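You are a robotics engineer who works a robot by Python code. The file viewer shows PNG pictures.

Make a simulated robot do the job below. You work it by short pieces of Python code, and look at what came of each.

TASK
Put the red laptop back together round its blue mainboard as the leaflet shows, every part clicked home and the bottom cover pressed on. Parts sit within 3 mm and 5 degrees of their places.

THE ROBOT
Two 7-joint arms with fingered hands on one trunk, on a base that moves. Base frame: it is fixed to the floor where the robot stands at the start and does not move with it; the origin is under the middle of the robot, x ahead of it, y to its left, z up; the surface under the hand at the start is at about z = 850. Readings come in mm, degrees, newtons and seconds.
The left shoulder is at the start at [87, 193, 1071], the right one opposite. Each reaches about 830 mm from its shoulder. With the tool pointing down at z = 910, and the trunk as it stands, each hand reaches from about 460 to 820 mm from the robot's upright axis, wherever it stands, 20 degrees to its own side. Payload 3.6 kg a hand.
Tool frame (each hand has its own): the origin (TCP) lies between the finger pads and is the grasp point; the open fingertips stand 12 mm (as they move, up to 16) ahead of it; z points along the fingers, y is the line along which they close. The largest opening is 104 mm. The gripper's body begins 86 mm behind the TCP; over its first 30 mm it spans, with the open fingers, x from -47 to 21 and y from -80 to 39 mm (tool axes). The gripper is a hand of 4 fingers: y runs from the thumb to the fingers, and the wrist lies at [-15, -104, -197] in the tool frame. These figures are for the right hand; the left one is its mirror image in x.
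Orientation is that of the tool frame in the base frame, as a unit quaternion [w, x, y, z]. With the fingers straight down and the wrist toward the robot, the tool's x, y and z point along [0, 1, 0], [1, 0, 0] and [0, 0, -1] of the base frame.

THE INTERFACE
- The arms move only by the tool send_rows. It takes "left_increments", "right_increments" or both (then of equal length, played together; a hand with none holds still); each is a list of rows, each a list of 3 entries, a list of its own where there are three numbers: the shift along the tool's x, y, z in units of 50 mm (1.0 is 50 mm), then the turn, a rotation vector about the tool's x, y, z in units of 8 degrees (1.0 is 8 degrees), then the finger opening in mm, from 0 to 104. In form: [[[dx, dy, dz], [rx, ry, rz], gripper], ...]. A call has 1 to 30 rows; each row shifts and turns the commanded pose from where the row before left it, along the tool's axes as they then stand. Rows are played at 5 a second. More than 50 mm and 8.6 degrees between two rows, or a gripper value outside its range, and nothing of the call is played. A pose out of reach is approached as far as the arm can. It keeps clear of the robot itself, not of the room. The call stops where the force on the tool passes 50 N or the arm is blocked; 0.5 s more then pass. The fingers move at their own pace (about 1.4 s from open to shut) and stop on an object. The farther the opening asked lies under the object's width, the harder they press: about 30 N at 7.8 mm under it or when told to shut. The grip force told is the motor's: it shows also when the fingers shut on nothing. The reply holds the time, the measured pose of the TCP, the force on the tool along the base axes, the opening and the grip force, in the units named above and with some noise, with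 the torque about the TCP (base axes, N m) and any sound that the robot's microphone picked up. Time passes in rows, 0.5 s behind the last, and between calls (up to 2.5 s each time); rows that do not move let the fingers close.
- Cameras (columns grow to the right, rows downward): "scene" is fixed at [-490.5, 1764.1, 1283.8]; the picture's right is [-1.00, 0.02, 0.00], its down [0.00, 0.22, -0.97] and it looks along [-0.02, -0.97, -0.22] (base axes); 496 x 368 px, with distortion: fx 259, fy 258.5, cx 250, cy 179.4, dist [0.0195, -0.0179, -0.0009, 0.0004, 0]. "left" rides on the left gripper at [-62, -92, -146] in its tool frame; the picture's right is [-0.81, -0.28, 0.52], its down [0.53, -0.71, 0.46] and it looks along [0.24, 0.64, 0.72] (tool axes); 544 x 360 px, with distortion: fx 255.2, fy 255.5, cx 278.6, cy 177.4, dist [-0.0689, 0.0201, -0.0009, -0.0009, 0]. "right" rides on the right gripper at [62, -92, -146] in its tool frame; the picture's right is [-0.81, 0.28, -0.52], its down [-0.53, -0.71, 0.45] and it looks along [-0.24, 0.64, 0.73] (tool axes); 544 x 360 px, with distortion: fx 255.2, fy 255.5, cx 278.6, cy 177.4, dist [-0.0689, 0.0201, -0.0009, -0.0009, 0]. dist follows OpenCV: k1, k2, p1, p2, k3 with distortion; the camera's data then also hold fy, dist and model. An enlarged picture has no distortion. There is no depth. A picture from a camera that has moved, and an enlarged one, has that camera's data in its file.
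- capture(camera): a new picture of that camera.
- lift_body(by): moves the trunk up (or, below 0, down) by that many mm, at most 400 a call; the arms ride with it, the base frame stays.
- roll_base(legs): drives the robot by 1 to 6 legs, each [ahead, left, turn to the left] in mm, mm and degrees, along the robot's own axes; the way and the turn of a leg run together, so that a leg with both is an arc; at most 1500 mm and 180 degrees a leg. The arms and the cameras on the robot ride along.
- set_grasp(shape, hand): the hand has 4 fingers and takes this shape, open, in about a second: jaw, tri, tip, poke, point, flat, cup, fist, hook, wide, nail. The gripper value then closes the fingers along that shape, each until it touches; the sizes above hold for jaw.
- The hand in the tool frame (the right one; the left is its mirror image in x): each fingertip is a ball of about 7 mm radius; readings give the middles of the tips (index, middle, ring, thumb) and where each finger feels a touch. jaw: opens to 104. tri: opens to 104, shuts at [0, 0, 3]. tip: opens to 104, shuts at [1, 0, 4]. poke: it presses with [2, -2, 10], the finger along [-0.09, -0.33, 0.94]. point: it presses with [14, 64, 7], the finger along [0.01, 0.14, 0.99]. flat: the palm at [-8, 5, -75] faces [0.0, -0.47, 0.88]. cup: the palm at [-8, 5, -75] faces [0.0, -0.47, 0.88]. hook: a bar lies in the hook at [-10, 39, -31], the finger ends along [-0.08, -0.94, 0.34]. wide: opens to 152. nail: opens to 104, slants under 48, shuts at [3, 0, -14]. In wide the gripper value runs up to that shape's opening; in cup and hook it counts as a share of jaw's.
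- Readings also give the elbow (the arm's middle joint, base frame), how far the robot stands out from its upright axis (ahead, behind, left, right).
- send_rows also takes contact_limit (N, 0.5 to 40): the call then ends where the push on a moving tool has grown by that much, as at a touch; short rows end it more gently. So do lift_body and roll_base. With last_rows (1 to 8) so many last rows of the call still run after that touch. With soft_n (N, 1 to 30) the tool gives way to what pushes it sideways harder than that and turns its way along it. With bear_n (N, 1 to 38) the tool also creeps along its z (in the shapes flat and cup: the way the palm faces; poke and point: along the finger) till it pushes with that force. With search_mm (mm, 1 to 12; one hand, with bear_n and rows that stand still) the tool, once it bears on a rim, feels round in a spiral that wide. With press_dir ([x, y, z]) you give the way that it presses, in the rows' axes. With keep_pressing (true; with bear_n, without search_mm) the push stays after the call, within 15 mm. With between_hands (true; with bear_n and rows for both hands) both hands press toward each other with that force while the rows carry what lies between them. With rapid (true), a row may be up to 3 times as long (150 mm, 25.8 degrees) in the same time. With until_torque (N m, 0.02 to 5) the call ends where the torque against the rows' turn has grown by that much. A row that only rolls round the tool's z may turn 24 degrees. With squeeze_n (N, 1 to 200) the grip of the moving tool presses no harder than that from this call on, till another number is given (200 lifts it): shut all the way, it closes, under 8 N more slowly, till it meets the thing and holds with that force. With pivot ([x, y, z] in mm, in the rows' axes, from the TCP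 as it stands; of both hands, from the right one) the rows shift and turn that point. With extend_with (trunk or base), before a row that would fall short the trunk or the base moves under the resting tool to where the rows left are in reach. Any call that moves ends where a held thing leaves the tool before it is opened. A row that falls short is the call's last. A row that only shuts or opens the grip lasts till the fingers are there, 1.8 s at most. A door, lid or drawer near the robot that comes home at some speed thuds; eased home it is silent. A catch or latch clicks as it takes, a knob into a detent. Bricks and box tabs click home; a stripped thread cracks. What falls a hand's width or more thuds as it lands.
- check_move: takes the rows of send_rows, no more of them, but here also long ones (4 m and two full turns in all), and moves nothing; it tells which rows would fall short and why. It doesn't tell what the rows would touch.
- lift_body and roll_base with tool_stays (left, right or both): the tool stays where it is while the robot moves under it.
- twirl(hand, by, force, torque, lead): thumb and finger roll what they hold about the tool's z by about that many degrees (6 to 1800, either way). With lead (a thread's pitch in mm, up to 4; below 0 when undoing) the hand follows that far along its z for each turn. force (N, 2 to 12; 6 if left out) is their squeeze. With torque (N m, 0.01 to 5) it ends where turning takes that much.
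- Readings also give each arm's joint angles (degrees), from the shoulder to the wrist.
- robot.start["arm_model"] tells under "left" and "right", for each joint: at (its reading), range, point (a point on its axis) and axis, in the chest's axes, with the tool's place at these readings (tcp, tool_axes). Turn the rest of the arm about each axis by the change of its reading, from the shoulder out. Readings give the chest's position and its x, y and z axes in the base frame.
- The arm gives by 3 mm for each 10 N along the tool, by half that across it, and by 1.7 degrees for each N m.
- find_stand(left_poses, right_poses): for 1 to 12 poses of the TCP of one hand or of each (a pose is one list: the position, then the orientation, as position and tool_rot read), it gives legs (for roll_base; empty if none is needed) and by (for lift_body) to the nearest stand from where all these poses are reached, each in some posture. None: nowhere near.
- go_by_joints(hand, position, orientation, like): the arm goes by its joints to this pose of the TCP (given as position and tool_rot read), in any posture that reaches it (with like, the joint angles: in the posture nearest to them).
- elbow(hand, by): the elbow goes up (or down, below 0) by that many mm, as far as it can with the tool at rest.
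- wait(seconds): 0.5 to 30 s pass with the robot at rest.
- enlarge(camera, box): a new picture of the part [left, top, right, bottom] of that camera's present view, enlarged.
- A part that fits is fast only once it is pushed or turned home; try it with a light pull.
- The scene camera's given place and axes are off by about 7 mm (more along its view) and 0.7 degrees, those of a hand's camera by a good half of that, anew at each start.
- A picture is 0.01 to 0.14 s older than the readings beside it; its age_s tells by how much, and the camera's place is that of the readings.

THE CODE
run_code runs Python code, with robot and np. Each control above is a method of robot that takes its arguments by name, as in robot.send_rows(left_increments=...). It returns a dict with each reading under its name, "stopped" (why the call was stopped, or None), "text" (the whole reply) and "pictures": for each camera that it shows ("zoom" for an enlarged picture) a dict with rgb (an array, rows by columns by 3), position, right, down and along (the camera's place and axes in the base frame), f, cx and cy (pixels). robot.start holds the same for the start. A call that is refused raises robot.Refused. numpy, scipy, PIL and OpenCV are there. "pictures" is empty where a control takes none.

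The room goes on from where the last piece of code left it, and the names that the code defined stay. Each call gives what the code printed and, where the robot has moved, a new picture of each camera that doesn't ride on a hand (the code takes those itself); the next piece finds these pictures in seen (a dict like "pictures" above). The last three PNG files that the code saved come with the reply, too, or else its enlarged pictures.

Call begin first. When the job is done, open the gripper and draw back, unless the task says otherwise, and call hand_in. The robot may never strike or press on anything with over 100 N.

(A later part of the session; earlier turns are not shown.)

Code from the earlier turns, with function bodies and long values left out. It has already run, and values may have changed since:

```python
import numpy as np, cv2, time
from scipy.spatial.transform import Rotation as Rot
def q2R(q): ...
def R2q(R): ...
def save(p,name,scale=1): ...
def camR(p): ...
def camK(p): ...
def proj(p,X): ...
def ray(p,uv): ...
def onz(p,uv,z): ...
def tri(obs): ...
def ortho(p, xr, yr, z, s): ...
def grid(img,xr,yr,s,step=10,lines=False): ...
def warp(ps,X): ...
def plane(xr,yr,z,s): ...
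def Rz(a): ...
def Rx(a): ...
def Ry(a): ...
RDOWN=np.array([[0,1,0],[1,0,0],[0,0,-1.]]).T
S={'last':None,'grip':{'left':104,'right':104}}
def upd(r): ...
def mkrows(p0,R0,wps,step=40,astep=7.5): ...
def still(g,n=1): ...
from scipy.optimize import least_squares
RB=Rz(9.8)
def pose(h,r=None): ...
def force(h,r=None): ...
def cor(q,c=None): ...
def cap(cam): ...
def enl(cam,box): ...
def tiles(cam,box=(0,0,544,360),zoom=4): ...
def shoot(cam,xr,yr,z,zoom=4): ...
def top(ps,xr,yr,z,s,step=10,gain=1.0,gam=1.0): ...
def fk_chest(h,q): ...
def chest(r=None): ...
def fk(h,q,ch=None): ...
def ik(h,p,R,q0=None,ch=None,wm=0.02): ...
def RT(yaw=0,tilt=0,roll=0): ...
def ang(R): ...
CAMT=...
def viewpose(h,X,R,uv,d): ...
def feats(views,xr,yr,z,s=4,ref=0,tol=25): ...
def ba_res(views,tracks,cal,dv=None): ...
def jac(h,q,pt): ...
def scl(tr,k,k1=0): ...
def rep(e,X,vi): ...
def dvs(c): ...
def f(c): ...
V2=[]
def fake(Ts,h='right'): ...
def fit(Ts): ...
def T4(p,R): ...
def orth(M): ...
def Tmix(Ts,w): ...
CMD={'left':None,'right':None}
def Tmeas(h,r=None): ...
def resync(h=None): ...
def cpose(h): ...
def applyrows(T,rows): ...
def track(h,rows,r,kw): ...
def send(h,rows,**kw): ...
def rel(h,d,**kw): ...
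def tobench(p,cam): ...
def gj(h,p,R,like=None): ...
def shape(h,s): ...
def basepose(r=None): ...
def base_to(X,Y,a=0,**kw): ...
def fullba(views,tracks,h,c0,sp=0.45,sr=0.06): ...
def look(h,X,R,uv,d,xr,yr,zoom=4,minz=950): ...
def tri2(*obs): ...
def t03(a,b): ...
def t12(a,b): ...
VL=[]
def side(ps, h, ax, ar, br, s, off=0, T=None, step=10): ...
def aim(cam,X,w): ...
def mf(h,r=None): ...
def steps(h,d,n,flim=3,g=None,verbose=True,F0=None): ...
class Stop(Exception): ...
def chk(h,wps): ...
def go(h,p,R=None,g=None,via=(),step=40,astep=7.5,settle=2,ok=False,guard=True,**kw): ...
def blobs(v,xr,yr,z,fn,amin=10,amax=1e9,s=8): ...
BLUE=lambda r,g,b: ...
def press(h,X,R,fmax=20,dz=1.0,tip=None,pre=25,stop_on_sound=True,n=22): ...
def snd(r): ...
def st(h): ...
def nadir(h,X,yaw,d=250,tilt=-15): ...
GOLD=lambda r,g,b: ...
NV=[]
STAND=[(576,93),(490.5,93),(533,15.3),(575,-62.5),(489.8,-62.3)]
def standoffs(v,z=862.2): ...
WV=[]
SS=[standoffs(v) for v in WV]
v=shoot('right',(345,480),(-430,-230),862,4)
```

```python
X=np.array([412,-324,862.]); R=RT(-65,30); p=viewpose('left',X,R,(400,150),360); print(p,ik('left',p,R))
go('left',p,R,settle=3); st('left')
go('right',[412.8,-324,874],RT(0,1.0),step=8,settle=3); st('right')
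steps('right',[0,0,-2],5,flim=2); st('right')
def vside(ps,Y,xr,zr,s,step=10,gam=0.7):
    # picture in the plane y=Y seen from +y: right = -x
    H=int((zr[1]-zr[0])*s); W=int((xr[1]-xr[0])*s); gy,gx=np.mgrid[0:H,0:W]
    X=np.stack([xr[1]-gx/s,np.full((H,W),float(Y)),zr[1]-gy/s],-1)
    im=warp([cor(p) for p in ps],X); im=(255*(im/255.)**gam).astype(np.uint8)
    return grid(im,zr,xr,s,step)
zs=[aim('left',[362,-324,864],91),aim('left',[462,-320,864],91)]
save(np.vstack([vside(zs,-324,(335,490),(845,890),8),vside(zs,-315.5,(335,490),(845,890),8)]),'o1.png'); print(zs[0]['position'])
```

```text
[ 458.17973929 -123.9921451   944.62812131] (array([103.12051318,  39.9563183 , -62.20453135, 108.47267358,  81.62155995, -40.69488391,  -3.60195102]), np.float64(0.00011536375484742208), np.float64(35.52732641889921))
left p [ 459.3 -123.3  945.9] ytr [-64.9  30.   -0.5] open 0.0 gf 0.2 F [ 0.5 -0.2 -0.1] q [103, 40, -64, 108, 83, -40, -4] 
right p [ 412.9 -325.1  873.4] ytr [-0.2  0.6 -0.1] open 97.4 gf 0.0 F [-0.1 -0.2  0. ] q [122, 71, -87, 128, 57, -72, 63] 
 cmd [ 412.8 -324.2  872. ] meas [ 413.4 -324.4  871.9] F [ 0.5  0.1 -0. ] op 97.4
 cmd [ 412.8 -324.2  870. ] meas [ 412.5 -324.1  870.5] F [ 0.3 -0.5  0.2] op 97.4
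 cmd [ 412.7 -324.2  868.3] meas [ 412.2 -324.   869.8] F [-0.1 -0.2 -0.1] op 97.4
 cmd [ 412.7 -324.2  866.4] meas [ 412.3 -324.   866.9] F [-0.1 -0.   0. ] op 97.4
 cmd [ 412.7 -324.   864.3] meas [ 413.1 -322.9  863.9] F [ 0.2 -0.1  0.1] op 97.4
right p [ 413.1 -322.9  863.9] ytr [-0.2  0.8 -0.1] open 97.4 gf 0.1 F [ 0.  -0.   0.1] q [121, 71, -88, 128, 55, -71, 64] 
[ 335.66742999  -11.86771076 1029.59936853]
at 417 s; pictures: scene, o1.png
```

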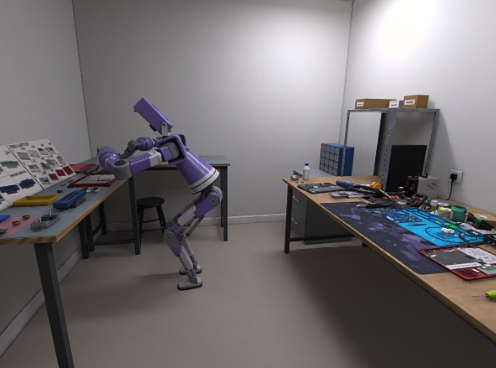

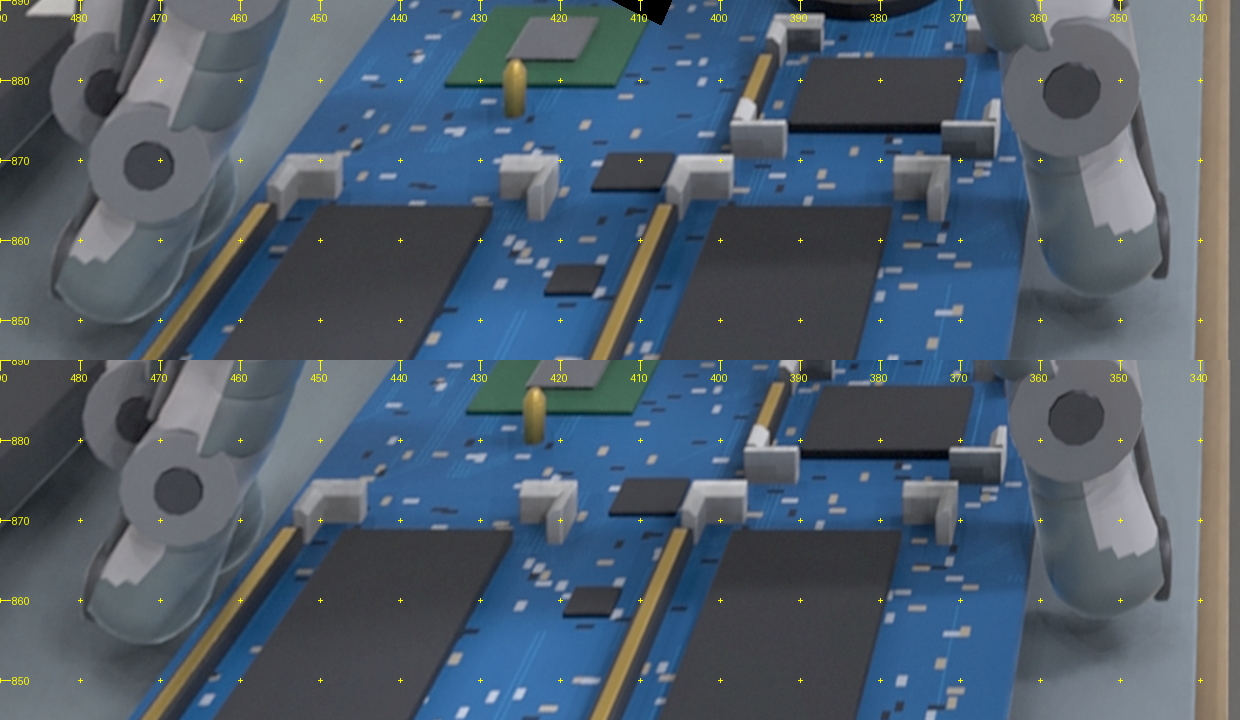

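```python
rel('right',[0,0,-0.6])
r=send('right',still(92,5),squeeze_n=10); st('right'); print(r['right_fingertips'])
r=send('right',still(88,4)); st('right'); print(r['right_fingertips'])
go('right',cpose('right')[0]+[0,0,4],step=1,settle=4,ok=True); st('right'); print(S['last']['right_moment'])
zs=[aim('left',[362,-324,864],91),aim('left',[462,-320,864],91)]
save(np.vstack([vside(zs,-324,(335,490),(845,890),8),vside(zs,-315.5,(335,490),(845,890),8)]),'o1.png')
```

```text
right p [ 412.5 -325.2  863.1] ytr [-0.1  0.6 -0.1] open 93.5 gf 6.4 F [0.  0.1 0.7] q [121, 71, -88, 128, 55, -71, 64] [[9.1, 50.5, 3.1], [-9.2, 51.7, 3.8], None, [0.1, -49.0, 1.6]]
[[9.3, 55.8, 2.4], [-9.4, 55.7, 3.5], [-25.8, -4.6, -65.5], [-0.3, -54.7, 2.9]]
right p [ 413.  -323.9  863.3] ytr [-0.2  0.8 -0.1] open 95.0 gf 10.5 F [-0.1 -0.1  1.7] q [121, 71, -88, 129, 55, -71, 64] [[7.8, 51.1, 3.0], [-9.6, 50.8, 4.1], None, [-0.4, -48.7, 1.6]]
[[7.6, 56.5, 3.7], [-9.4, 55.7, 3.5], [-25.2, -3.9, -65.7], [0.2, -53.6, 3.2]]
right p [ 413.1 -323.4  867.2] ytr [-0.2  0.8 -0.1] open 95.0 gf 9.7 F [-0.2 -0.2 -0.8] q [121, 71, -87, 129, 56, -71, 63] [[8.3, 51.0, 4.3], [-8.9, 51.0, 4.1], None, [1.3, -48.8, 2.1]]
[0.0, -0.02, -0.01]
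at 425 s; pictures: scene, o1.png
```

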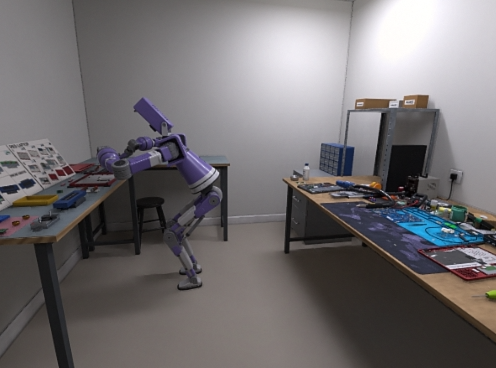

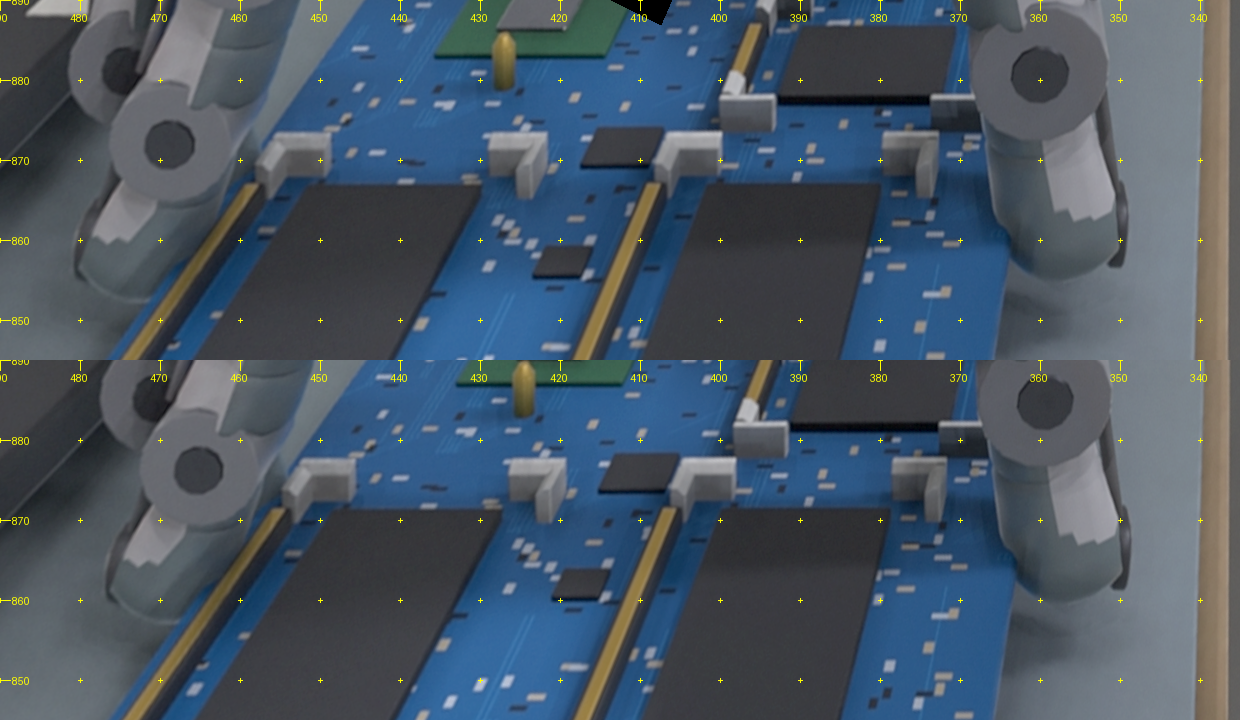

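```python
lib8 = r'''
def warpT(v,T,xr,yr,s):
    X=plane(xr,yr,0,s)@T[:3,:3].T+T[:3,3]
    return warp([cor(p) for p in v],X)
def sf(im):
    g=cv2.createCLAHE(2.0,(4,4)).apply(cv2.cvtColor(im,cv2.COLOR_RGB2GRAY))
    m=cv2.erode((im.sum(2)>0).astype(np.uint8),np.ones((15,15),np.uint8))
    return cv2.SIFT_create(5000,contrastThreshold=0.02).detectAndCompute(g,m)
def mktempl(v,T,xr,yr,s=5,k=1.0):
    im=warpT(v,T,xr,yr,s); kp,d=sf(im)
    return dict(P=np.array([[xr[1]-a.pt[1]/s,yr[1]-a.pt[0]/s] for a in kp])*k,d=d,xr=xr,yr=yr,s=s,im=im)
def findpose(tp,views,T0,tol=12,it=2,fixz=False):
    T=T0.copy(); xr,yr,s=tp['xr'],tp['yr'],tp['s']
    for _ in range(it):
        obs=[]
        for v in views:
            kp,d=sf(warpT(v,T,xr,yr,s))
            if d is None or len(kp)<8: continue
            P=np.array([[xr[1]-a.pt[1]/s,yr[1]-a.pt[0]/s] for a in kp])
            mm=[a for a,b in cv2.BFMatcher().knnMatch(tp['d'],d,k=2) if a.distance<0.8*b.distance and np.linalg.norm(tp['P'][a.queryIdx]-P[a.trainIdx])<tol]
            if len(mm)<8: continue
            A=np.float32([tp['P'][a.queryIdx] for a in mm]); B=np.float32([P[a.trainIdx] for a in mm])
            H,inl=cv2.findHomography(A,B,cv2.RANSAC,0.3); inl=inl.ravel()>0
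            o=cor(v[0])['position']; W=np.c_[B[inl],np.zeros(inl.sum())]@T[:3,:3].T+T[:3,3]-o; W/=np.linalg.norm(W,axis=1)[:,None]
            obs.append((np.c_[A[inl],np.zeros(inl.sum())],o,W))
        def mk(x): return T4(T[:3,3]+x[:3]*[1,1,0 if fixz else 1],Rot.from_rotvec(np.radians(x[3:6]*([0,0,1] if fixz else [1,1,1]))).as_matrix()@T[:3,:3])
        def f(x):
            M=mk(x); out=[]
            for i,(A,o,W) in enumerate(obs):
                dd=x[6+3*i:9+3*i]; out.append(np.cross(A@M[:3,:3].T+M[:3,3]-o-dd,W).ravel()); out.append(dd*0.3)
            return np.concatenate(out+[x[:6]*1e-4])
        s_=least_squares(f,np.zeros(6+3*len(obs)),loss='soft_l1',f_scale=0.2); T=mk(s_.x)
    print('  matches',[len(o[0]) for o in obs],'rms',np.sqrt((s_.fun**2).mean()).round(3),'pos',T[:3,3].round(2),'ypr',Rot.from_matrix(T[:3,:3]).as_euler('ZYX',degrees=True).round(2),'camshift',s_.x[6:].round(1))
    return T
'''
open('lib8.py','w').write(lib8); exec(lib8)
b=blobs(V2[3],(355,475),(-430,-230),862.7,GOLD,amin=35,amax=65); print(b)
hs=[x[0] for x in b if abs(x[0][1]+249)<3 or abs(x[0][1]+403.5)<3]; print(hs,hs[0]-hs[1])
cB=(hs[0]+hs[1])/2; dH=(hs[0]-hs[1])[:2]; kB=np.hypot(85.9,155.6)/np.linalg.norm(dH); aB=np.degrees(np.arctan2(dH[1],dH[0])-np.arctan2(155.6,85.9)); print(cB,kB,aB)
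TB=mktempl(V2[3],T4(cB,Rz(aB)),(-52,52),(-87,87),k=kB)
print('on foam:'); 
for v in (V2[0],V2[5],VL[0],VL[3]): findpose(TB,[v],T4(cB,np.eye(3)))
vr=shoot('right',(355,470),(-420,-235),865,4); vl=shoot('left',(355,470),(-420,-235),865,6)
print('held:')
T1=findpose(TB,[vr],T4(cB+[0,0,2],np.eye(3))); T2=findpose(TB,[vl],T1); T3=findpose(TB,[vr,vl],T1)
GB=np.linalg.inv(vr[0]['T'])@T1; print(GB.round(3))
save(np.zeros((8,8,3)),'x.png')
```

```text
[(array([ 454.56, -249.15,  862.7 ]), np.float64(42.2)), (array([ 369.61, -403.47,  862.7 ]), np.float64(42.2))]
[array([ 454.56, -249.15,  862.7 ]), array([ 369.61, -403.47,  862.7 ])] [ 84.95 154.32   0.  ]
[ 412.085 -326.31   862.7  ] 1.0089669530979106 0.06929790186131973
on foam:
  matches [441] rms 0.056 pos [ 413.64 -325.48  860.35] ypr [-0.   -0.    0.03] camshift [-0.  0.  0.]
  matches [478] rms 0.057 pos [ 412.86 -326.19  860.27] ypr [0.08 0.03 0.15] camshift [-0. -0.  0.]
  matches [484] rms 0.064 pos [ 412.56 -326.12  861.24] ypr [ 0.16 -0.09  0.1 ] camshift [ 0. -0. -0.]
  matches [677] rms 0.068 pos [ 412.14 -325.6   861.72] ypr [-0.04 -0.06  0.09] camshift [-0. -0. -0.]
held:
  matches [182] rms 0.05 pos [ 414.62 -326.42  864.06] ypr [ 0.09  0.25 -2.3 ] camshift [ 0. -0.  0.]
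  matches [127] rms 0.053 pos [ 413.33 -326.85  864.28] ypr [ 0.1   0.08 -2.44] camshift [ 0. -0. -0.]
  matches [193, 123] rms 0.06 pos [ 413.97 -326.58  864.19] ypr [ 0.07  0.16 -2.41] camshift [-0.7 -0.1  0.2  0.7  0.1 -0.2]
[[ 0.005  0.999  0.039 -2.389]
 [ 1.    -0.006  0.019  1.934]
 [ 0.019  0.039 -0.999  3.745]
 [ 0.     0.     0.     1.   ]]
at 425 s; pictures: x.png
```

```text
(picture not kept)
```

```python
def heldboard(left=False):
    T0=CMD['right']@GB; c=T0[:3,3]
    vr=shoot('right',(c[0]-55,c[0]+55),(c[1]-90,c[1]+90),c[2],4); vs=[vr]
    if left: vs.append(shoot('left',(c[0]-55,c[0]+55),(c[1]-90,c[1]+90),c[2],5))
    T=findpose(TB,vs,T0); G=np.linalg.inv(vr[0]['T'])@T
    print('  in hand',G[:3,3].round(2),Rot.from_matrix(RDOWN@G[:3,:3]).as_euler('ZYX',degrees=True).round(2))
    return T,G,vs
go('right',cpose('right')[0]+[0,0,4],step=1,settle=4,ok=True); st('right')
T,GB,vs=heldboard()
upd(robot.wait(seconds=3)); T,GB,vs=heldboard(); st('right')
save(cap('left'),'l.png',2)
```

```text
right p [ 412.7 -324.9  872.2] ytr [-0.2  0.7 -0.1] open 96.4 gf 9.7 F [ 0.2  0.1 -1.1] q [122, 71, -87, 129, 56, -72, 63] [[7.6, 50.7, 6.4], [-8.5, 50.8, 3.8], None, [-0.3, -49.5, 2.7]]
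  matches [191] rms 0.053 pos [ 414.11 -327.19  867.79] ypr [ 0.52 -0.05 -5.25] camshift [ 0. -0.  0.]
  in hand [-2.8   1.68  4.2 ] [ 0.69  0.73 -5.15]
  matches [193] rms 0.059 pos [ 414.11 -326.77  868.09] ypr [-0.01  0.53 -5.28] camshift [ 0. -0. -0.]
  in hand [-2.37  1.65  3.88] [ 0.16  1.35 -5.2 ]
right p [ 412.7 -324.9  872.1] ytr [-0.2  0.8 -0.1] open 95.6 gf 9.9 F [ 0.1 -0.2 -0.9] q [122, 71, -87, 129, 56, -72, 63] [[8.3, 50.5, 5.6], [-9.6, 51.4, 3.8], None, [1.0, -49.3, 2.2]]
at 429 s; pictures: scene, l.png
```

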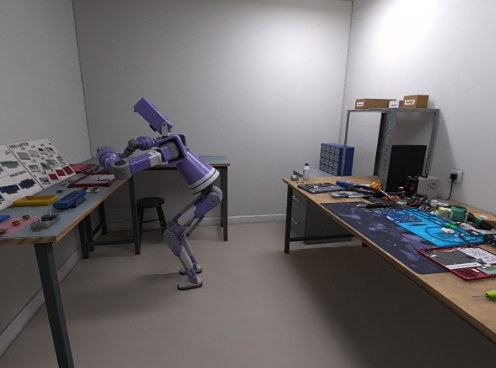

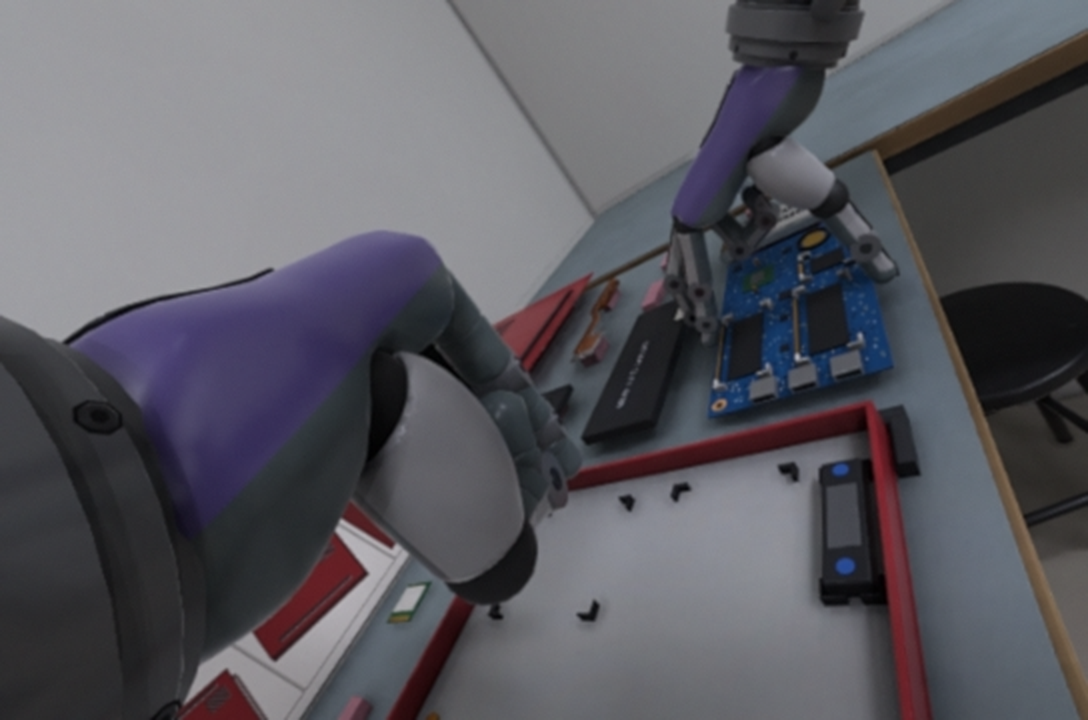

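```python
go('right',cpose('right')[0]+[0,0,-7.6],step=1,settle=3,ok=True); st('right')
send('right',still(104,4)); st('right')
vr=shoot('right',(355,470),(-420,-235),862,4); T0=findpose(TB,[vr],T4(cB,np.eye(3)))
go('right',[T0[0,3]+0.3,T0[1,3]+9.3,862.8],RT(0,1.0),step=3,settle=3); st('right')
r=send('right',still(92,4),squeeze_n=18); r=send('right',still(84,5)); st('right'); print(r['right_fingertips'])
GB=np.linalg.inv(CMD['right'])@T0
T,GB,vs=heldboard()
go('right',cpose('right')[0]+[0,0,5],step=1,settle=4,ok=True); st('right')
T,GB,vs=heldboard()
save(np.zeros((8,8,3)),'x.png')
```

```text
right p [ 412.4 -324.5  864.9] ytr [-0.3  0.9 -0.2] open 94.5 gf 9.7 F [ 0.2 -0.3  0.3] q [118, 71, -86, 128, 54, -71, 64] [[8.8, 50.9, 4.5], [-8.0, 50.3, 4.0], None, [-0.2, -49.3, 2.3]]
right p [ 412.4 -324.5  864.8] ytr [-0.2  0.8 -0.1] open 100.4 gf 0.1 F [0.3 0.1 0.2] q [118, 71, -86, 128, 54, -71, 64] [[7.7, 49.0, 3.8], None, None, None]
  matches [184] rms 0.052 pos [ 412.63 -326.91  861.09] ypr [0.79 0.03 0.05] camshift [ 0.  0. -0.]
right p [ 413.4 -318.1  862.5] ytr [ 0.2  1.  -0.2] open 102.4 gf 0.1 F [ 0.4 -0.  -0.1] q [117, 70, -86, 128, 53, -71, 64] 
right p [ 413.5 -316.4  863.2] ytr [ 0.2  0.7 -0.1] open 92.7 gf 18.4 F [ 0.4 -0.2  2.4] q [118, 70, -86, 128, 53, -71, 64] [[8.4, 48.2, 0.4], [-9.1, 47.9, 0.6], None, [0.0, -52.3, 3.7]]
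[[8.4, 51.9, 3.2], [-8.4, 51.6, 4.1], [-25.5, -4.4, -65.4], [0.3, -57.4, 2.9]]
  matches [171] rms 0.049 pos [ 411.61 -326.37  862.15] ypr [ 0.97 -2.63 -0.05] camshift [-0.  0.  0.]
  in hand [-9.03 -1.15  1.58] [ 0.82 -1.84  0.1 ]
right p [ 414.3 -317.6  870.1] ytr [ 0.2  0.8 -0.2] open 79.7 gf 1.0 F [-0.1 -0.1  4.3] q [118, 70, -86, 128, 54, -72, 64] [[9.1, 39.9, -9.2], None, None, [-1.2, -46.0, 9.1]]
  matches [142] rms 0.055 pos [ 405.43 -326.74  867.52] ypr [  1.78 -14.    -0.39] camshift [-0.  0.  0.]
  in hand [-9.16 -7.76  1.38] [  1.65 -13.1   -0.21]
at 440 s; pictures: scene, x.png
```

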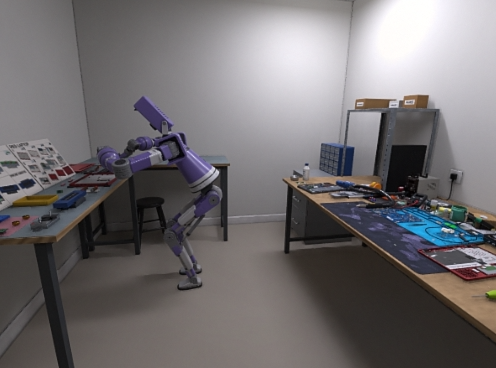

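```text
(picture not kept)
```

```python
z=aim('left',[412,-324,868],170); save(z,'z1.png',2.2); st('right'); print(S['last']['right_fingertips'])
save(cap('right'),'r.png',2)
```

```text
right p [ 414.3 -317.6  870.1] ytr [ 0.2  0.8 -0.2] open 79.7 gf 1.0 F [-0.1 -0.1  4.3] q [118, 70, -86, 128, 54, -72, 64] [[9.1, 39.9, -9.2], None, None, [-1.2, -46.0, 9.1]]
[[9.2, 42.8, 4.5], [-9.2, 45.7, 3.9], [-25.2, -6.2, -59.6], [-0.9, -48.0, 3.7]]
at 440 s; pictures: z1.png, r.png
```

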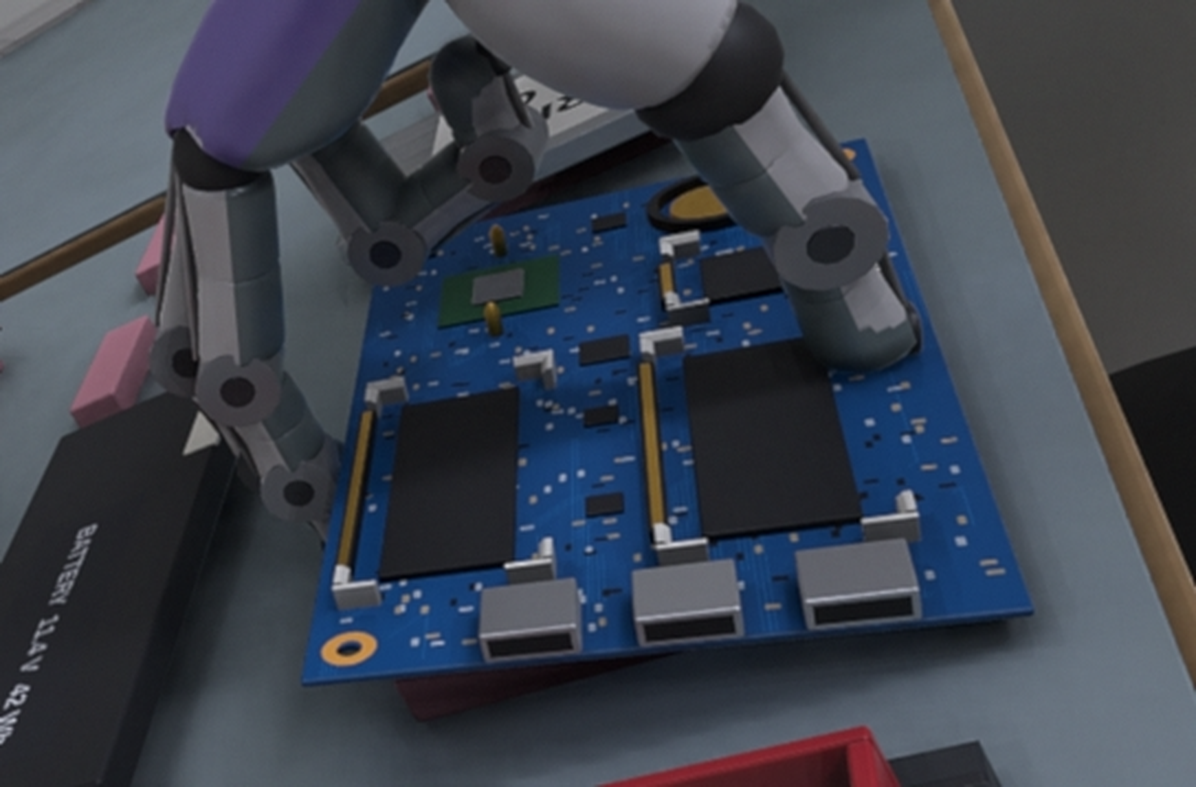

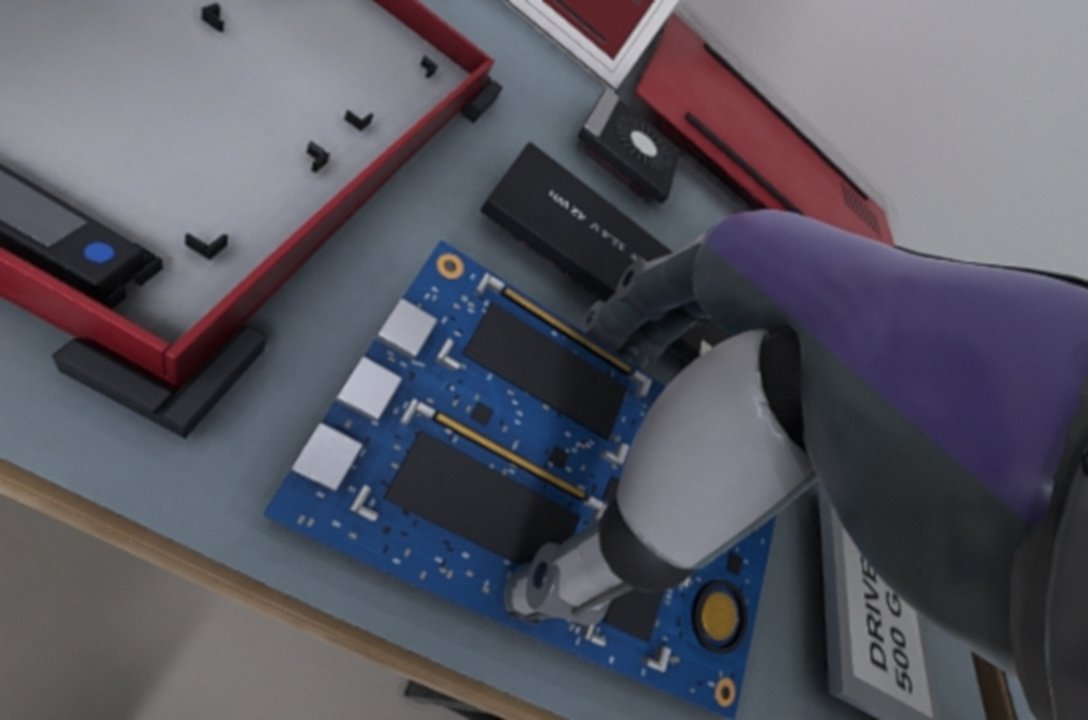

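```python
go('right',cpose('right')[0]+[1,0,3.5],step=1,settle=3,ok=True); st('right')
for g in (88,92,96,100,104):
    send('right',still(g,2)); st('right')
vr=shoot('right',(345,470),(-420,-235),862,4); T0=findpose(TB,[vr],T4(cB+[-6,0,0],np.eye(3)))
z=aim('left',[412,-324,868],170); save(z,'z1.png',2.2)
```

```text
[right] stopped in row 4 (right hand): the held thing left the tool; the commanded pose is now the measured one
right p [ 414.  -317.1  872.2] ytr [ 0.2  0.8 -0.2] open 83.7 gf 0.0 F [0.  0.1 1. ] q [118, 70, -85, 128, 54, -72, 64] [None, None, None, [2.9, -54.8, 10.2]]
right p [ 414.  -317.1  872. ] ytr [ 0.2  0.8 -0.2] open 89.2 gf 0.0 F [ 0.6 -0.1  1.6] q [118, 70, -85, 128, 54, -72, 64] [None, None, None, [0.4, -52.5, 10.6]]
right p [ 414.  -317.1  871.9] ytr [ 0.2  0.8 -0.2] open 92.5 gf 0.0 F [0.8 0.  1.5] q [118, 70, -85, 128, 54, -72, 64] [None, None, None, [-0.2, -55.7, 9.5]]
right p [ 414.  -317.1  871.8] ytr [ 0.2  0.8 -0.2] open 93.4 gf 0.0 F [ 0.8 -0.4  1.5] q [118, 70, -85, 128, 54, -72, 64] [None, None, None, [-0.5, -58.1, 8.5]]
right p [ 413.9 -317.1  871.8] ytr [ 0.2  0.8 -0.2] open 97.0 gf 0.1 F [ 0.1 -0.2  0.6] q [118, 70, -85, 128, 54, -72, 64] [None, None, None, [-0.3, -58.4, 9.0]]
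right p [ 413.5 -317.7  871.9] ytr [ 0.   1.  -0.2] open 94.7 gf 0.1 F [ 0.1 -0.1  0.4] q [118, 70, -85, 128, 54, -72, 64] 
  matches [164] rms 0.053 pos [ 398.59 -326.51  861.3 ] ypr [ 1.44 -0.04  0.01] camshift [ 0.  0. -0.]
at 453 s; pictures: scene, z1.png
```

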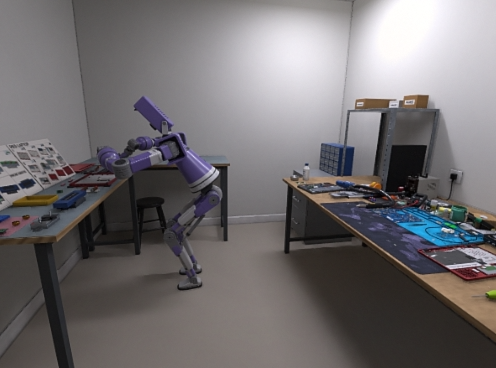

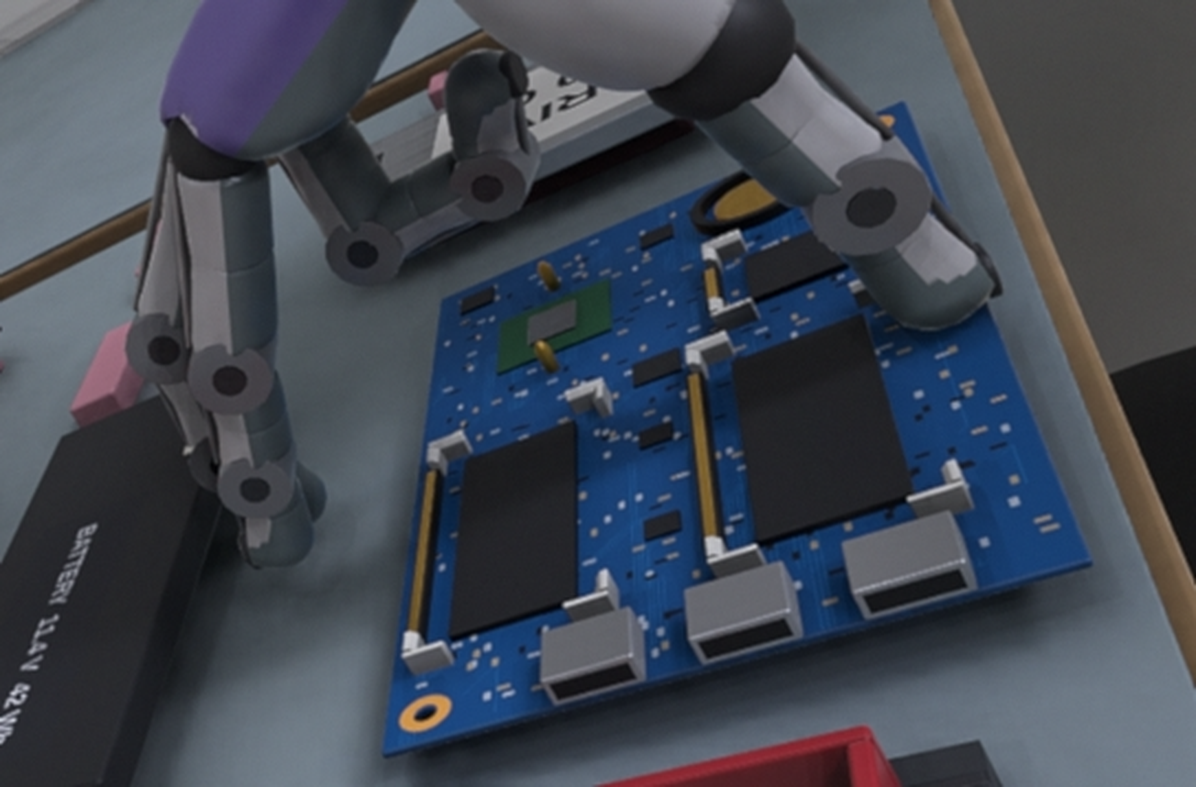

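```python
go('right',cpose('right')[0]+[0,0,40],step=15)
go('right',[420,-400,980],RT(0,0))
def drag(h,d,n):
    for i in range(n):
        p,R=cpose(h); g=S['grip'][h]; rows=mkrows(p,R,[(p+np.array(d,float),R,g)])+still(g,3)
        r=upd(robot.send_rows(**{h+'_increments':rows})); CMD[h]=applyrows(CMD[h],rows); F=mf(h)
        print('  ',pose(h)[0].round(1),F.round(2),round(np.hypot(*F[:2])/F[2],2),r.get(h+'_touch'))
R=RT(-30,45); tipc=np.array([-3,-1,3.])
p=np.array([445,-100,859.3+7.4])-R@tipc
go('left',p+[0,0,40],R); go('left',p+[0,0,3],step=12)
steps('left',[0,0,-1],10,flim=4); st('left')
drag('left',[0,-2,0],6)
rel('left',[0,0,30],ok=True); rel('left',[0,0,20],ok=True)
```

```text
cmd [445.2 -96.7 871.6] meas [445.1 -96.1 872.5] F [0.2 0.3 0.2] op 0.0
 cmd [445.2 -96.7 870.6] meas [446.5 -95.8 871. ] F [0.3 0.3 0.2] op 0.0
 cmd [445.2 -96.7 869.6] meas [446.3 -97.5 869.7] F [ 0.8  0.4 -0.1] op 0.0
 cmd [445.2 -96.7 868.6] meas [446.5 -97.1 869.6] F [0.8 0.9 0.7] op 0.0
 cmd [445.2 -96.7 867.6] meas [446.2 -96.8 868.9] F [1.6 0.4 0.8] op 0.0
 cmd [445.2 -96.7 866.6] meas [446.1 -96.7 868. ] F [ 2.8 -0.5  2. ] op 0.0
 cmd [445.2 -96.7 865.6] meas [446.3 -96.7 867.7] F [3.1 0.6 2.7] op 0.0
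left p [446.3 -96.7 867.7] ytr [-30.1  44.7  -0.5] open 0.0 gf 0.1 F [2.9 0.6 2.6] q [62, 35, -50, 127, -5, -45, 48] [[-2.1, -4.8, 7.4], None, None, [-7.3, -52.3, -58.8]]
   [446.2 -97.9 867. ] [2.01 1.66 3.04] 0.86 [[-2.2, -4.3, 6.8], None, None, [-6.1, -52.5, -60.3]]
   [ 445.6 -101.4  868.3] [1.3  1.19 1.29] 1.36 [[-2.3, -3.0, 8.3], None, None, [-5.7, -51.1, -59.4]]
   [ 446.9 -101.2  867.1] [1.64 0.42 1.  ] 1.7 [[-3.0, -3.3, 6.9], None, None, [-7.6, -51.7, -59.3]]
   [ 445.1 -103.7  867.1] [3.07 1.49 2.82] 1.21 [[-2.4, -3.9, 7.0], None, None, [-5.6, -51.2, -58.2]]
   [ 445.6 -106.3  866.4] [2.46 0.88 1.37] 1.91 [[-2.2, -3.8, 7.6], None, None, [-5.9, -51.9, -59.4]]
   [ 447.3 -107.8  867.6] [2.56 1.91 2.65] 1.21 [[-2.3, -3.1, 7.4], None, None, [-7.1, -51.1, -60.4]]
at 477 s; pictures: scene
```

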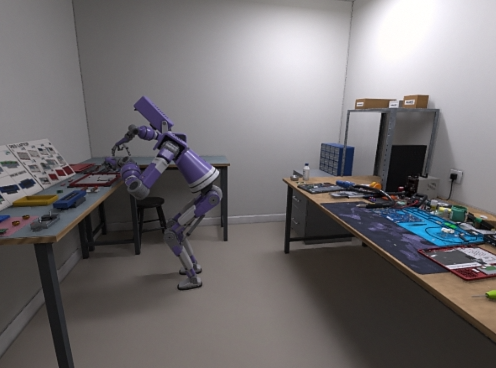

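```python
st('left'); print(RB.T@np.array(S['last']['left_elbow']))
R=RT(0,28); tipc=np.array([-3,-1,3.])
p=np.array([540,-85,859.3+7.4])-R@tipc
go('left',p+[0,0,50],R); go('left',p+[0,0,3],step=12)
steps('left',[0,0,-1],10,flim=4,verbose=False); st('left')
drag('left',[0,-2,0],5)
for i in range(3): upd(robot.wait(seconds=2)); print(mf('left'))
rel('left',[0,0,30],ok=True); rel('left',[0,0,20],ok=True)
go('left',[470,-100,920],RT(-10,0)); shape('left','nail'); send('left',still(30,4)); print(S['last']['left_fingertips'])
go('left',[445,-100,870],RT(-90,0),via=[([470,-100,920],RT(-90,0))]); go('left',[445,-100,858],step=6)
steps('left',[0,0,-1],10,flim=5); st('left')
drag('left',[2,0,0],5)
for i in range(3): upd(robot.wait(seconds=2)); print(mf('left'))
rel('left',[0,0,30],ok=True); rel('left',[0,0,30],ok=True)
```

```text
left p [ 445.8 -108.   916.4] ytr [-29.9  44.7  -0.5] open 0.0 gf 0.0 F [ 0.  -0.1  0.3] q [69, 33, -50, 131, 0, -55, 47] 
[166.00614837 255.47205073 861.2       ]
left p [539.3 -81.9 866.4] ytr [-0.3 27.8  0.1] open 0.0 gf 0.1 F [ 0.2 -0.   3.7] q [78, 14, -50, 106, -7, -82, 52] [[-3.0, -0.2, 9.0], None, None, None]
   [539.1 -83.3 867.2] [0.53 2.07 4.25] 0.5 [[-3.3, -0.4, 9.2], None, None, None]
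   [539.7 -84.5 866. ] [-0.27  1.91  4.52] 0.43 [[-3.0, -0.6, 8.4], None, None, None]
   [539.5 -86.9 866.7] [0.43 2.08 4.91] 0.43 [[-3.1, -0.2, 8.8], None, None, None]
   [541.2 -89.7 867.3] [-0.56  2.17  4.51] 0.5 [[-3.4, 0.5, 7.4], None, None, None]
   [540.7 -89.5 867.2] [0.22 2.52 4.6 ] 0.55 [[-2.6, 0.2, 8.6], None, None, None]
[-0.11573361  2.67878811  4.89      ]
[-0.71504293  1.97046025  4.16      ]
[-1.44550096  1.32537805  3.14      ]
[] 96.2 [[-1.2, 55.5, 2.6], [8.8, -3.7, -46.2], [25.1, -7.0, -55.1], [-0.5, -56.0, 3.4]]
[[-2.1, 21.6, -14.0], [8.8, -3.7, -46.2], [25.1, -7.0, -55.1], [-1.9, -22.8, -14.5]]
 cmd [ 445.  -100.   856.8] meas [ 445.6 -101.   857.1] F [-0.2  0.1 -0.4] op 30.8
 cmd [ 445.  -100.   855.8] meas [446.4 -99.8 854.6] F [-0.3  0.   0. ] op 30.8
 cmd [ 445.  -100.   854.8] meas [ 446.4 -100.5  854.6] F [-0.1 -0.  -0. ] op 30.8
 cmd [ 445.  -100.   853.8] meas [446.3 -99.5 853.4] F [-0.2  0.2  0. ] op 30.8
 cmd [ 445.  -100.   852.8] meas [445.1 -99.6 852.3] F [-0.5 -0.1  0.3] op 30.8
 cmd [ 445.  -100.   851.8] meas [445.2 -99.8 851.9] F [0.  0.1 0.8] op 31.1
 cmd [ 445.  -100.   850.8] meas [445.  -99.6 852.2] F [-0.5  0.4  2.4] op 30.6
 cmd [ 445.  -100.   849.8] meas [444.9 -99.6 852.3] F [-0.1  0.7  4.4] op 30.7
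 cmd [ 445.  -100.   848.8] meas [445.  -99.7 852. ] F [0.6 0.2 6.7] op 30.6
left p [445.  -99.7 852. ] ytr [-89.6   0.4   0.2] open 30.6 gf 0.0 F [0.8 0.2 6.8] q [91, 17, -43, 87, 76, -89, -38] [[-5.7, 17.7, -7.2], None, None, None]
   [ 447.4 -100.   853. ] [-1.77  1.55  6.49] 0.36 [[-5.8, 17.4, -6.6], None, None, None]
   [449.  -99.9 852.3] [-2.86  0.54  8.12] 0.36 [[-5.4, 19.3, -7.0], None, None, None]
   [ 450.7 -100.1  852.5] [-2.63  0.1   8.2 ] 0.32 [[-6.0, 18.7, -7.1], None, None, None]
   [ 451.6 -100.8  852.5] [-2.95 -0.74  8.11] 0.37 [[-6.0, 17.7, -6.1], None, None, None]
   [ 454.3 -100.6  852. ] [-2.45  0.12  7.46] 0.33 [[-5.4, 17.1, -5.4], None, None, None]
[-2.25631596  0.15632756  7.06      ]
[-1.95603615 -0.22027839  7.06      ]
[-1.67609113 -0.42085452  6.91      ]
at 534 s; pictures: scene
```

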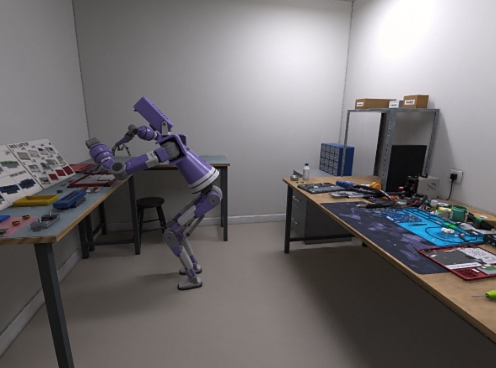

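```python
def elb(h): return RB.T@np.array(S['last'][h+'_elbow'])
X=np.array([412,-324,862.]); R=RT(-65,30); p=viewpose('left',X,R,(400,150),360)
go('left',[450,-60,960],RT(-65,15))
r=upd(robot.elbow(hand='left',by=100)); resync('left'); print(snd(r),elb('left')); st('left')
go('left',p,R,settle=3); st('left'); print(elb('left'))
go('right',[400,-317,890],RT(1.4,1),settle=3)
vr=shoot('right',(345,470),(-420,-235),862,4); T0=findpose(TB,[vr],T4(cB+[-13,0,0],np.eye(3)))
st('right'); print(S['last']['right_fingertips'])
save(np.zeros((8,8,3)),'x.png')
```

```text
[] [ 233.27742056  305.34966032 1030.1       ]
left p [450.8 -60.1 960. ] ytr [-64.9  15.2   0. ] open 30.8 gf 0.0 F [-0.1 -0.2 -0.7] q [113, 44, -65, 106, 92, -57, -6] 
left p [ 456.9 -124.5  944.6] ytr [-65.1  30.   -0. ] open 30.8 gf 0.0 F [ 0.5 -0.4  0.3] q [103, 40, -64, 109, 82, -39, -4] 
[238.13095466 286.44772374 987.5       ]
  matches [228] rms 0.059 pos [ 399.26 -326.58  860.87] ypr [ 1.5  -0.07  0.02] camshift [ 0. -0. -0.]
right p [ 401.  -316.1  889.6] ytr [1.2 0.9 0.4] open 95.1 gf 0.1 F [ 0.3  0.5 -0.3] q [113, 71, -76, 131, 57, -75, 61] 
[[7.9, 59.0, 3.7], [-7.8, 58.6, 2.9], [-25.1, -7.4, -55.5], [0.8, -60.2, 0.7]]
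at 543 s; pictures: scene, x.png
```

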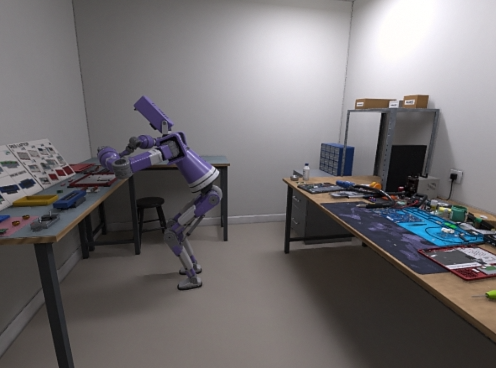

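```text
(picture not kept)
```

```python
c=T0[:3,3]+Rz(1.5)@np.array([0.2,7.5,0])
go('right',[c[0],c[1],872],RT(1.5,1.0),step=8,settle=3)
go('right',[c[0],c[1],863.3],step=2,settle=3); st('right')
r=send('right',still(92,5),squeeze_n=10); st('right')
r=send('right',still(88,3)); st('right'); print(r['right_fingertips'])
GB=np.linalg.inv(CMD['right'])@T0
T,GB,vs=heldboard()
go('right',cpose('right')[0]+[0,0,4],step=1,settle=3,ok=True); st('right')
T,GB,vs=heldboard()
save(np.zeros((8,8,3)),'x.png')
```

```text
right p [ 399.2 -320.2  863.1] ytr [1.2 0.9 0.4] open 95.1 gf 0.1 F [-0.   0.1  0.4] q [110, 72, -77, 131, 54, -73, 62] 
right p [ 398.9 -319.8  862.1] ytr [1.2 0.8 0.3] open 95.1 gf 9.9 F [-0.3  0.3  1.5] q [110, 72, -77, 131, 54, -73, 62] [[7.7, 50.3, 3.0], [-8.0, 50.2, 4.4], None, [-0.3, -48.7, 2.0]]
right p [ 399.  -319.9  861.8] ytr [1.2 0.8 0.2] open 93.7 gf 9.8 F [-0.3  0.2  1.2] q [110, 72, -77, 131, 54, -73, 62] [[7.9, 51.0, 2.8], [-8.4, 50.2, 3.4], None, [0.6, -50.3, 2.7]]
[[7.9, 54.8, 4.0], [-8.6, 56.4, 3.5], [-25.3, -4.9, -65.3], [0.0, -54.8, 1.9]]
  matches [163] rms 0.051 pos [ 400.34 -326.17  860.21] ypr [ 1.83 -0.01 -0.03] camshift [-0. -0. -0.]
  in hand [-6.88  1.11  2.85] [ 0.5   0.89 -0.22]
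right p [ 400.1 -319.6  865.7] ytr [1.2 0.8 0.2] open 93.8 gf 10.3 F [ 0.1 -0.3 -1.2] q [110, 72, -76, 131, 54, -73, 62] [[8.4, 50.3, 4.4], [-9.0, 50.1, 3.9], None, [0.1, -49.7, 2.2]]
  matches [165] rms 0.047 pos [ 400.99 -326.26  863.04] ypr [ 1.73 -0.06 -0.48] camshift [ 0. -0. -0.]
  in hand [-6.88  1.12  3.53] [ 0.43  0.83 -0.67]
at 552 s; pictures: scene, x.png
```

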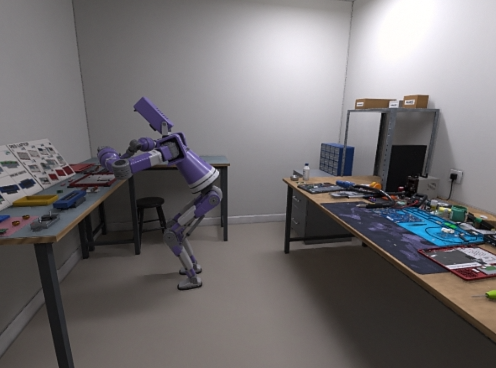

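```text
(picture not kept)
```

```python
for i in range(3):
    upd(robot.wait(seconds=2)); T,GB,vs=heldboard(); print(S['last']['time']); st('right')
save(np.zeros((8,8,3)),'x.png')
```

```text
matches [167] rms 0.053 pos [ 401.02 -326.27  863.02] ypr [ 1.74 -0.07 -0.45] camshift [-0.  0.  0.]
  in hand [-6.89  1.14  3.55] [ 0.44  0.82 -0.64]
553.5
right p [ 400.1 -319.6  865.7] ytr [1.2 0.8 0.2] open 93.8 gf 10.6 F [-0.1 -0.1 -1.1] q [110, 72, -76, 131, 54, -73, 62] [[8.0, 50.3, 4.0], [-9.0, 51.1, 3.3], None, [-1.2, -49.9, 1.2]]
  matches [167] rms 0.049 pos [ 401.02 -326.35  862.63] ypr [ 1.62  0.41 -0.92] camshift [-0.  0.  0.]
  in hand [-6.96  1.15  3.94] [ 0.32  1.31 -1.11]
555.5
right p [ 400.1 -319.6  865.7] ytr [1.2 0.8 0.2] open 95.3 gf 9.8 F [-0.  -0.  -0.9] q [110, 72, -76, 131, 54, -73, 62] [[7.5, 50.3, 5.0], [-8.8, 50.6, 3.8], None, [-0.2, -50.3, 2.1]]
  matches [169] rms 0.049 pos [ 401.01 -326.32  862.65] ypr [ 1.62  0.4  -0.93] camshift [-0.  0.  0.]
  in hand [-6.97  1.13  3.92] [ 0.32  1.3  -1.12]
557.5
right p [ 400.2 -319.5  865.7] ytr [1.2 0.8 0.2] open 95.3 gf 10.6 F [ 0.2  0.1 -0.9] q [110, 72, -76, 131, 54, -73, 62] [[7.5, 50.2, 4.6], [-8.9, 49.3, 3.4], None, [-0.3, -50.1, 1.8]]
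at 558 s; pictures: scene, x.png
```

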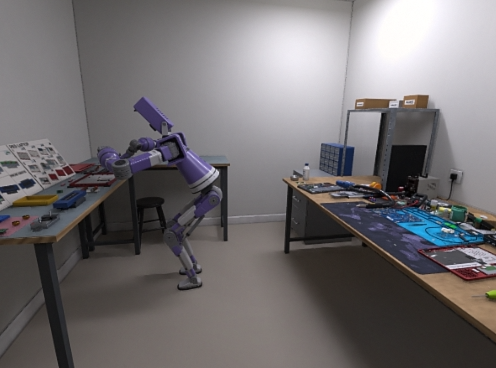

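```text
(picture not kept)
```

```python
p,R=cpose('right')
go('right',p+[21,0,0.5],Rz(-1.6)@R,step=8,settle=1)
go('right',cpose('right')[0]+[0,0,-3],step=1.5,settle=2,ok=True); st('right')
send('right',still(104,4)); st('right')
go('right',cpose('right')[0]+[0,0,35],step=8,ok=True)
shape('right','nail'); r=send('right',still(36,4),squeeze_n=200); print(r['right_fingertips'],r['right_opening'])
vr=shoot('right',(365,480),(-420,-235),862,4); T0=findpose(TB,[vr],T4(cB+[10,0,-1.5],np.eye(3)))
save(top(vr,(360,490),(-430,-230),861,6,10,gam=0.8),'o1.png')
```

```text
right p [ 419.7 -320.1  865.3] ytr [ 0.   1.2 -0. ] open 95.3 gf 9.8 F [-0.2 -0.1  0.3] q [110, 69, -76, 127, 53, -74, 61] [[9.0, 50.2, 3.4], [-7.6, 50.2, 4.0], None, [0.2, -50.4, 2.4]]
right p [ 419.7 -320.1  865.2] ytr [ 0.   1.2 -0.2] open 98.5 gf 0.1 F [0.3 0.1 0.2] q [110, 69, -76, 127, 54, -74, 61] 
[] 96.1 [[0.1, 53.2, 3.6], [-9.3, -3.5, -45.6], [-25.0, -6.0, -56.4], [0.2, -60.3, 1.0]]
[[2.2, 25.6, -13.4], [-9.1, -3.0, -46.7], [-24.5, -7.1, -53.9], [1.0, -25.7, -15.5]] 36.1
  matches [238] rms 0.05 pos [ 420.58 -326.71  860.75] ypr [0.47 0.1  0.08] camshift [ 0. -0. -0.]
at 566 s; pictures: scene, o1.png
```

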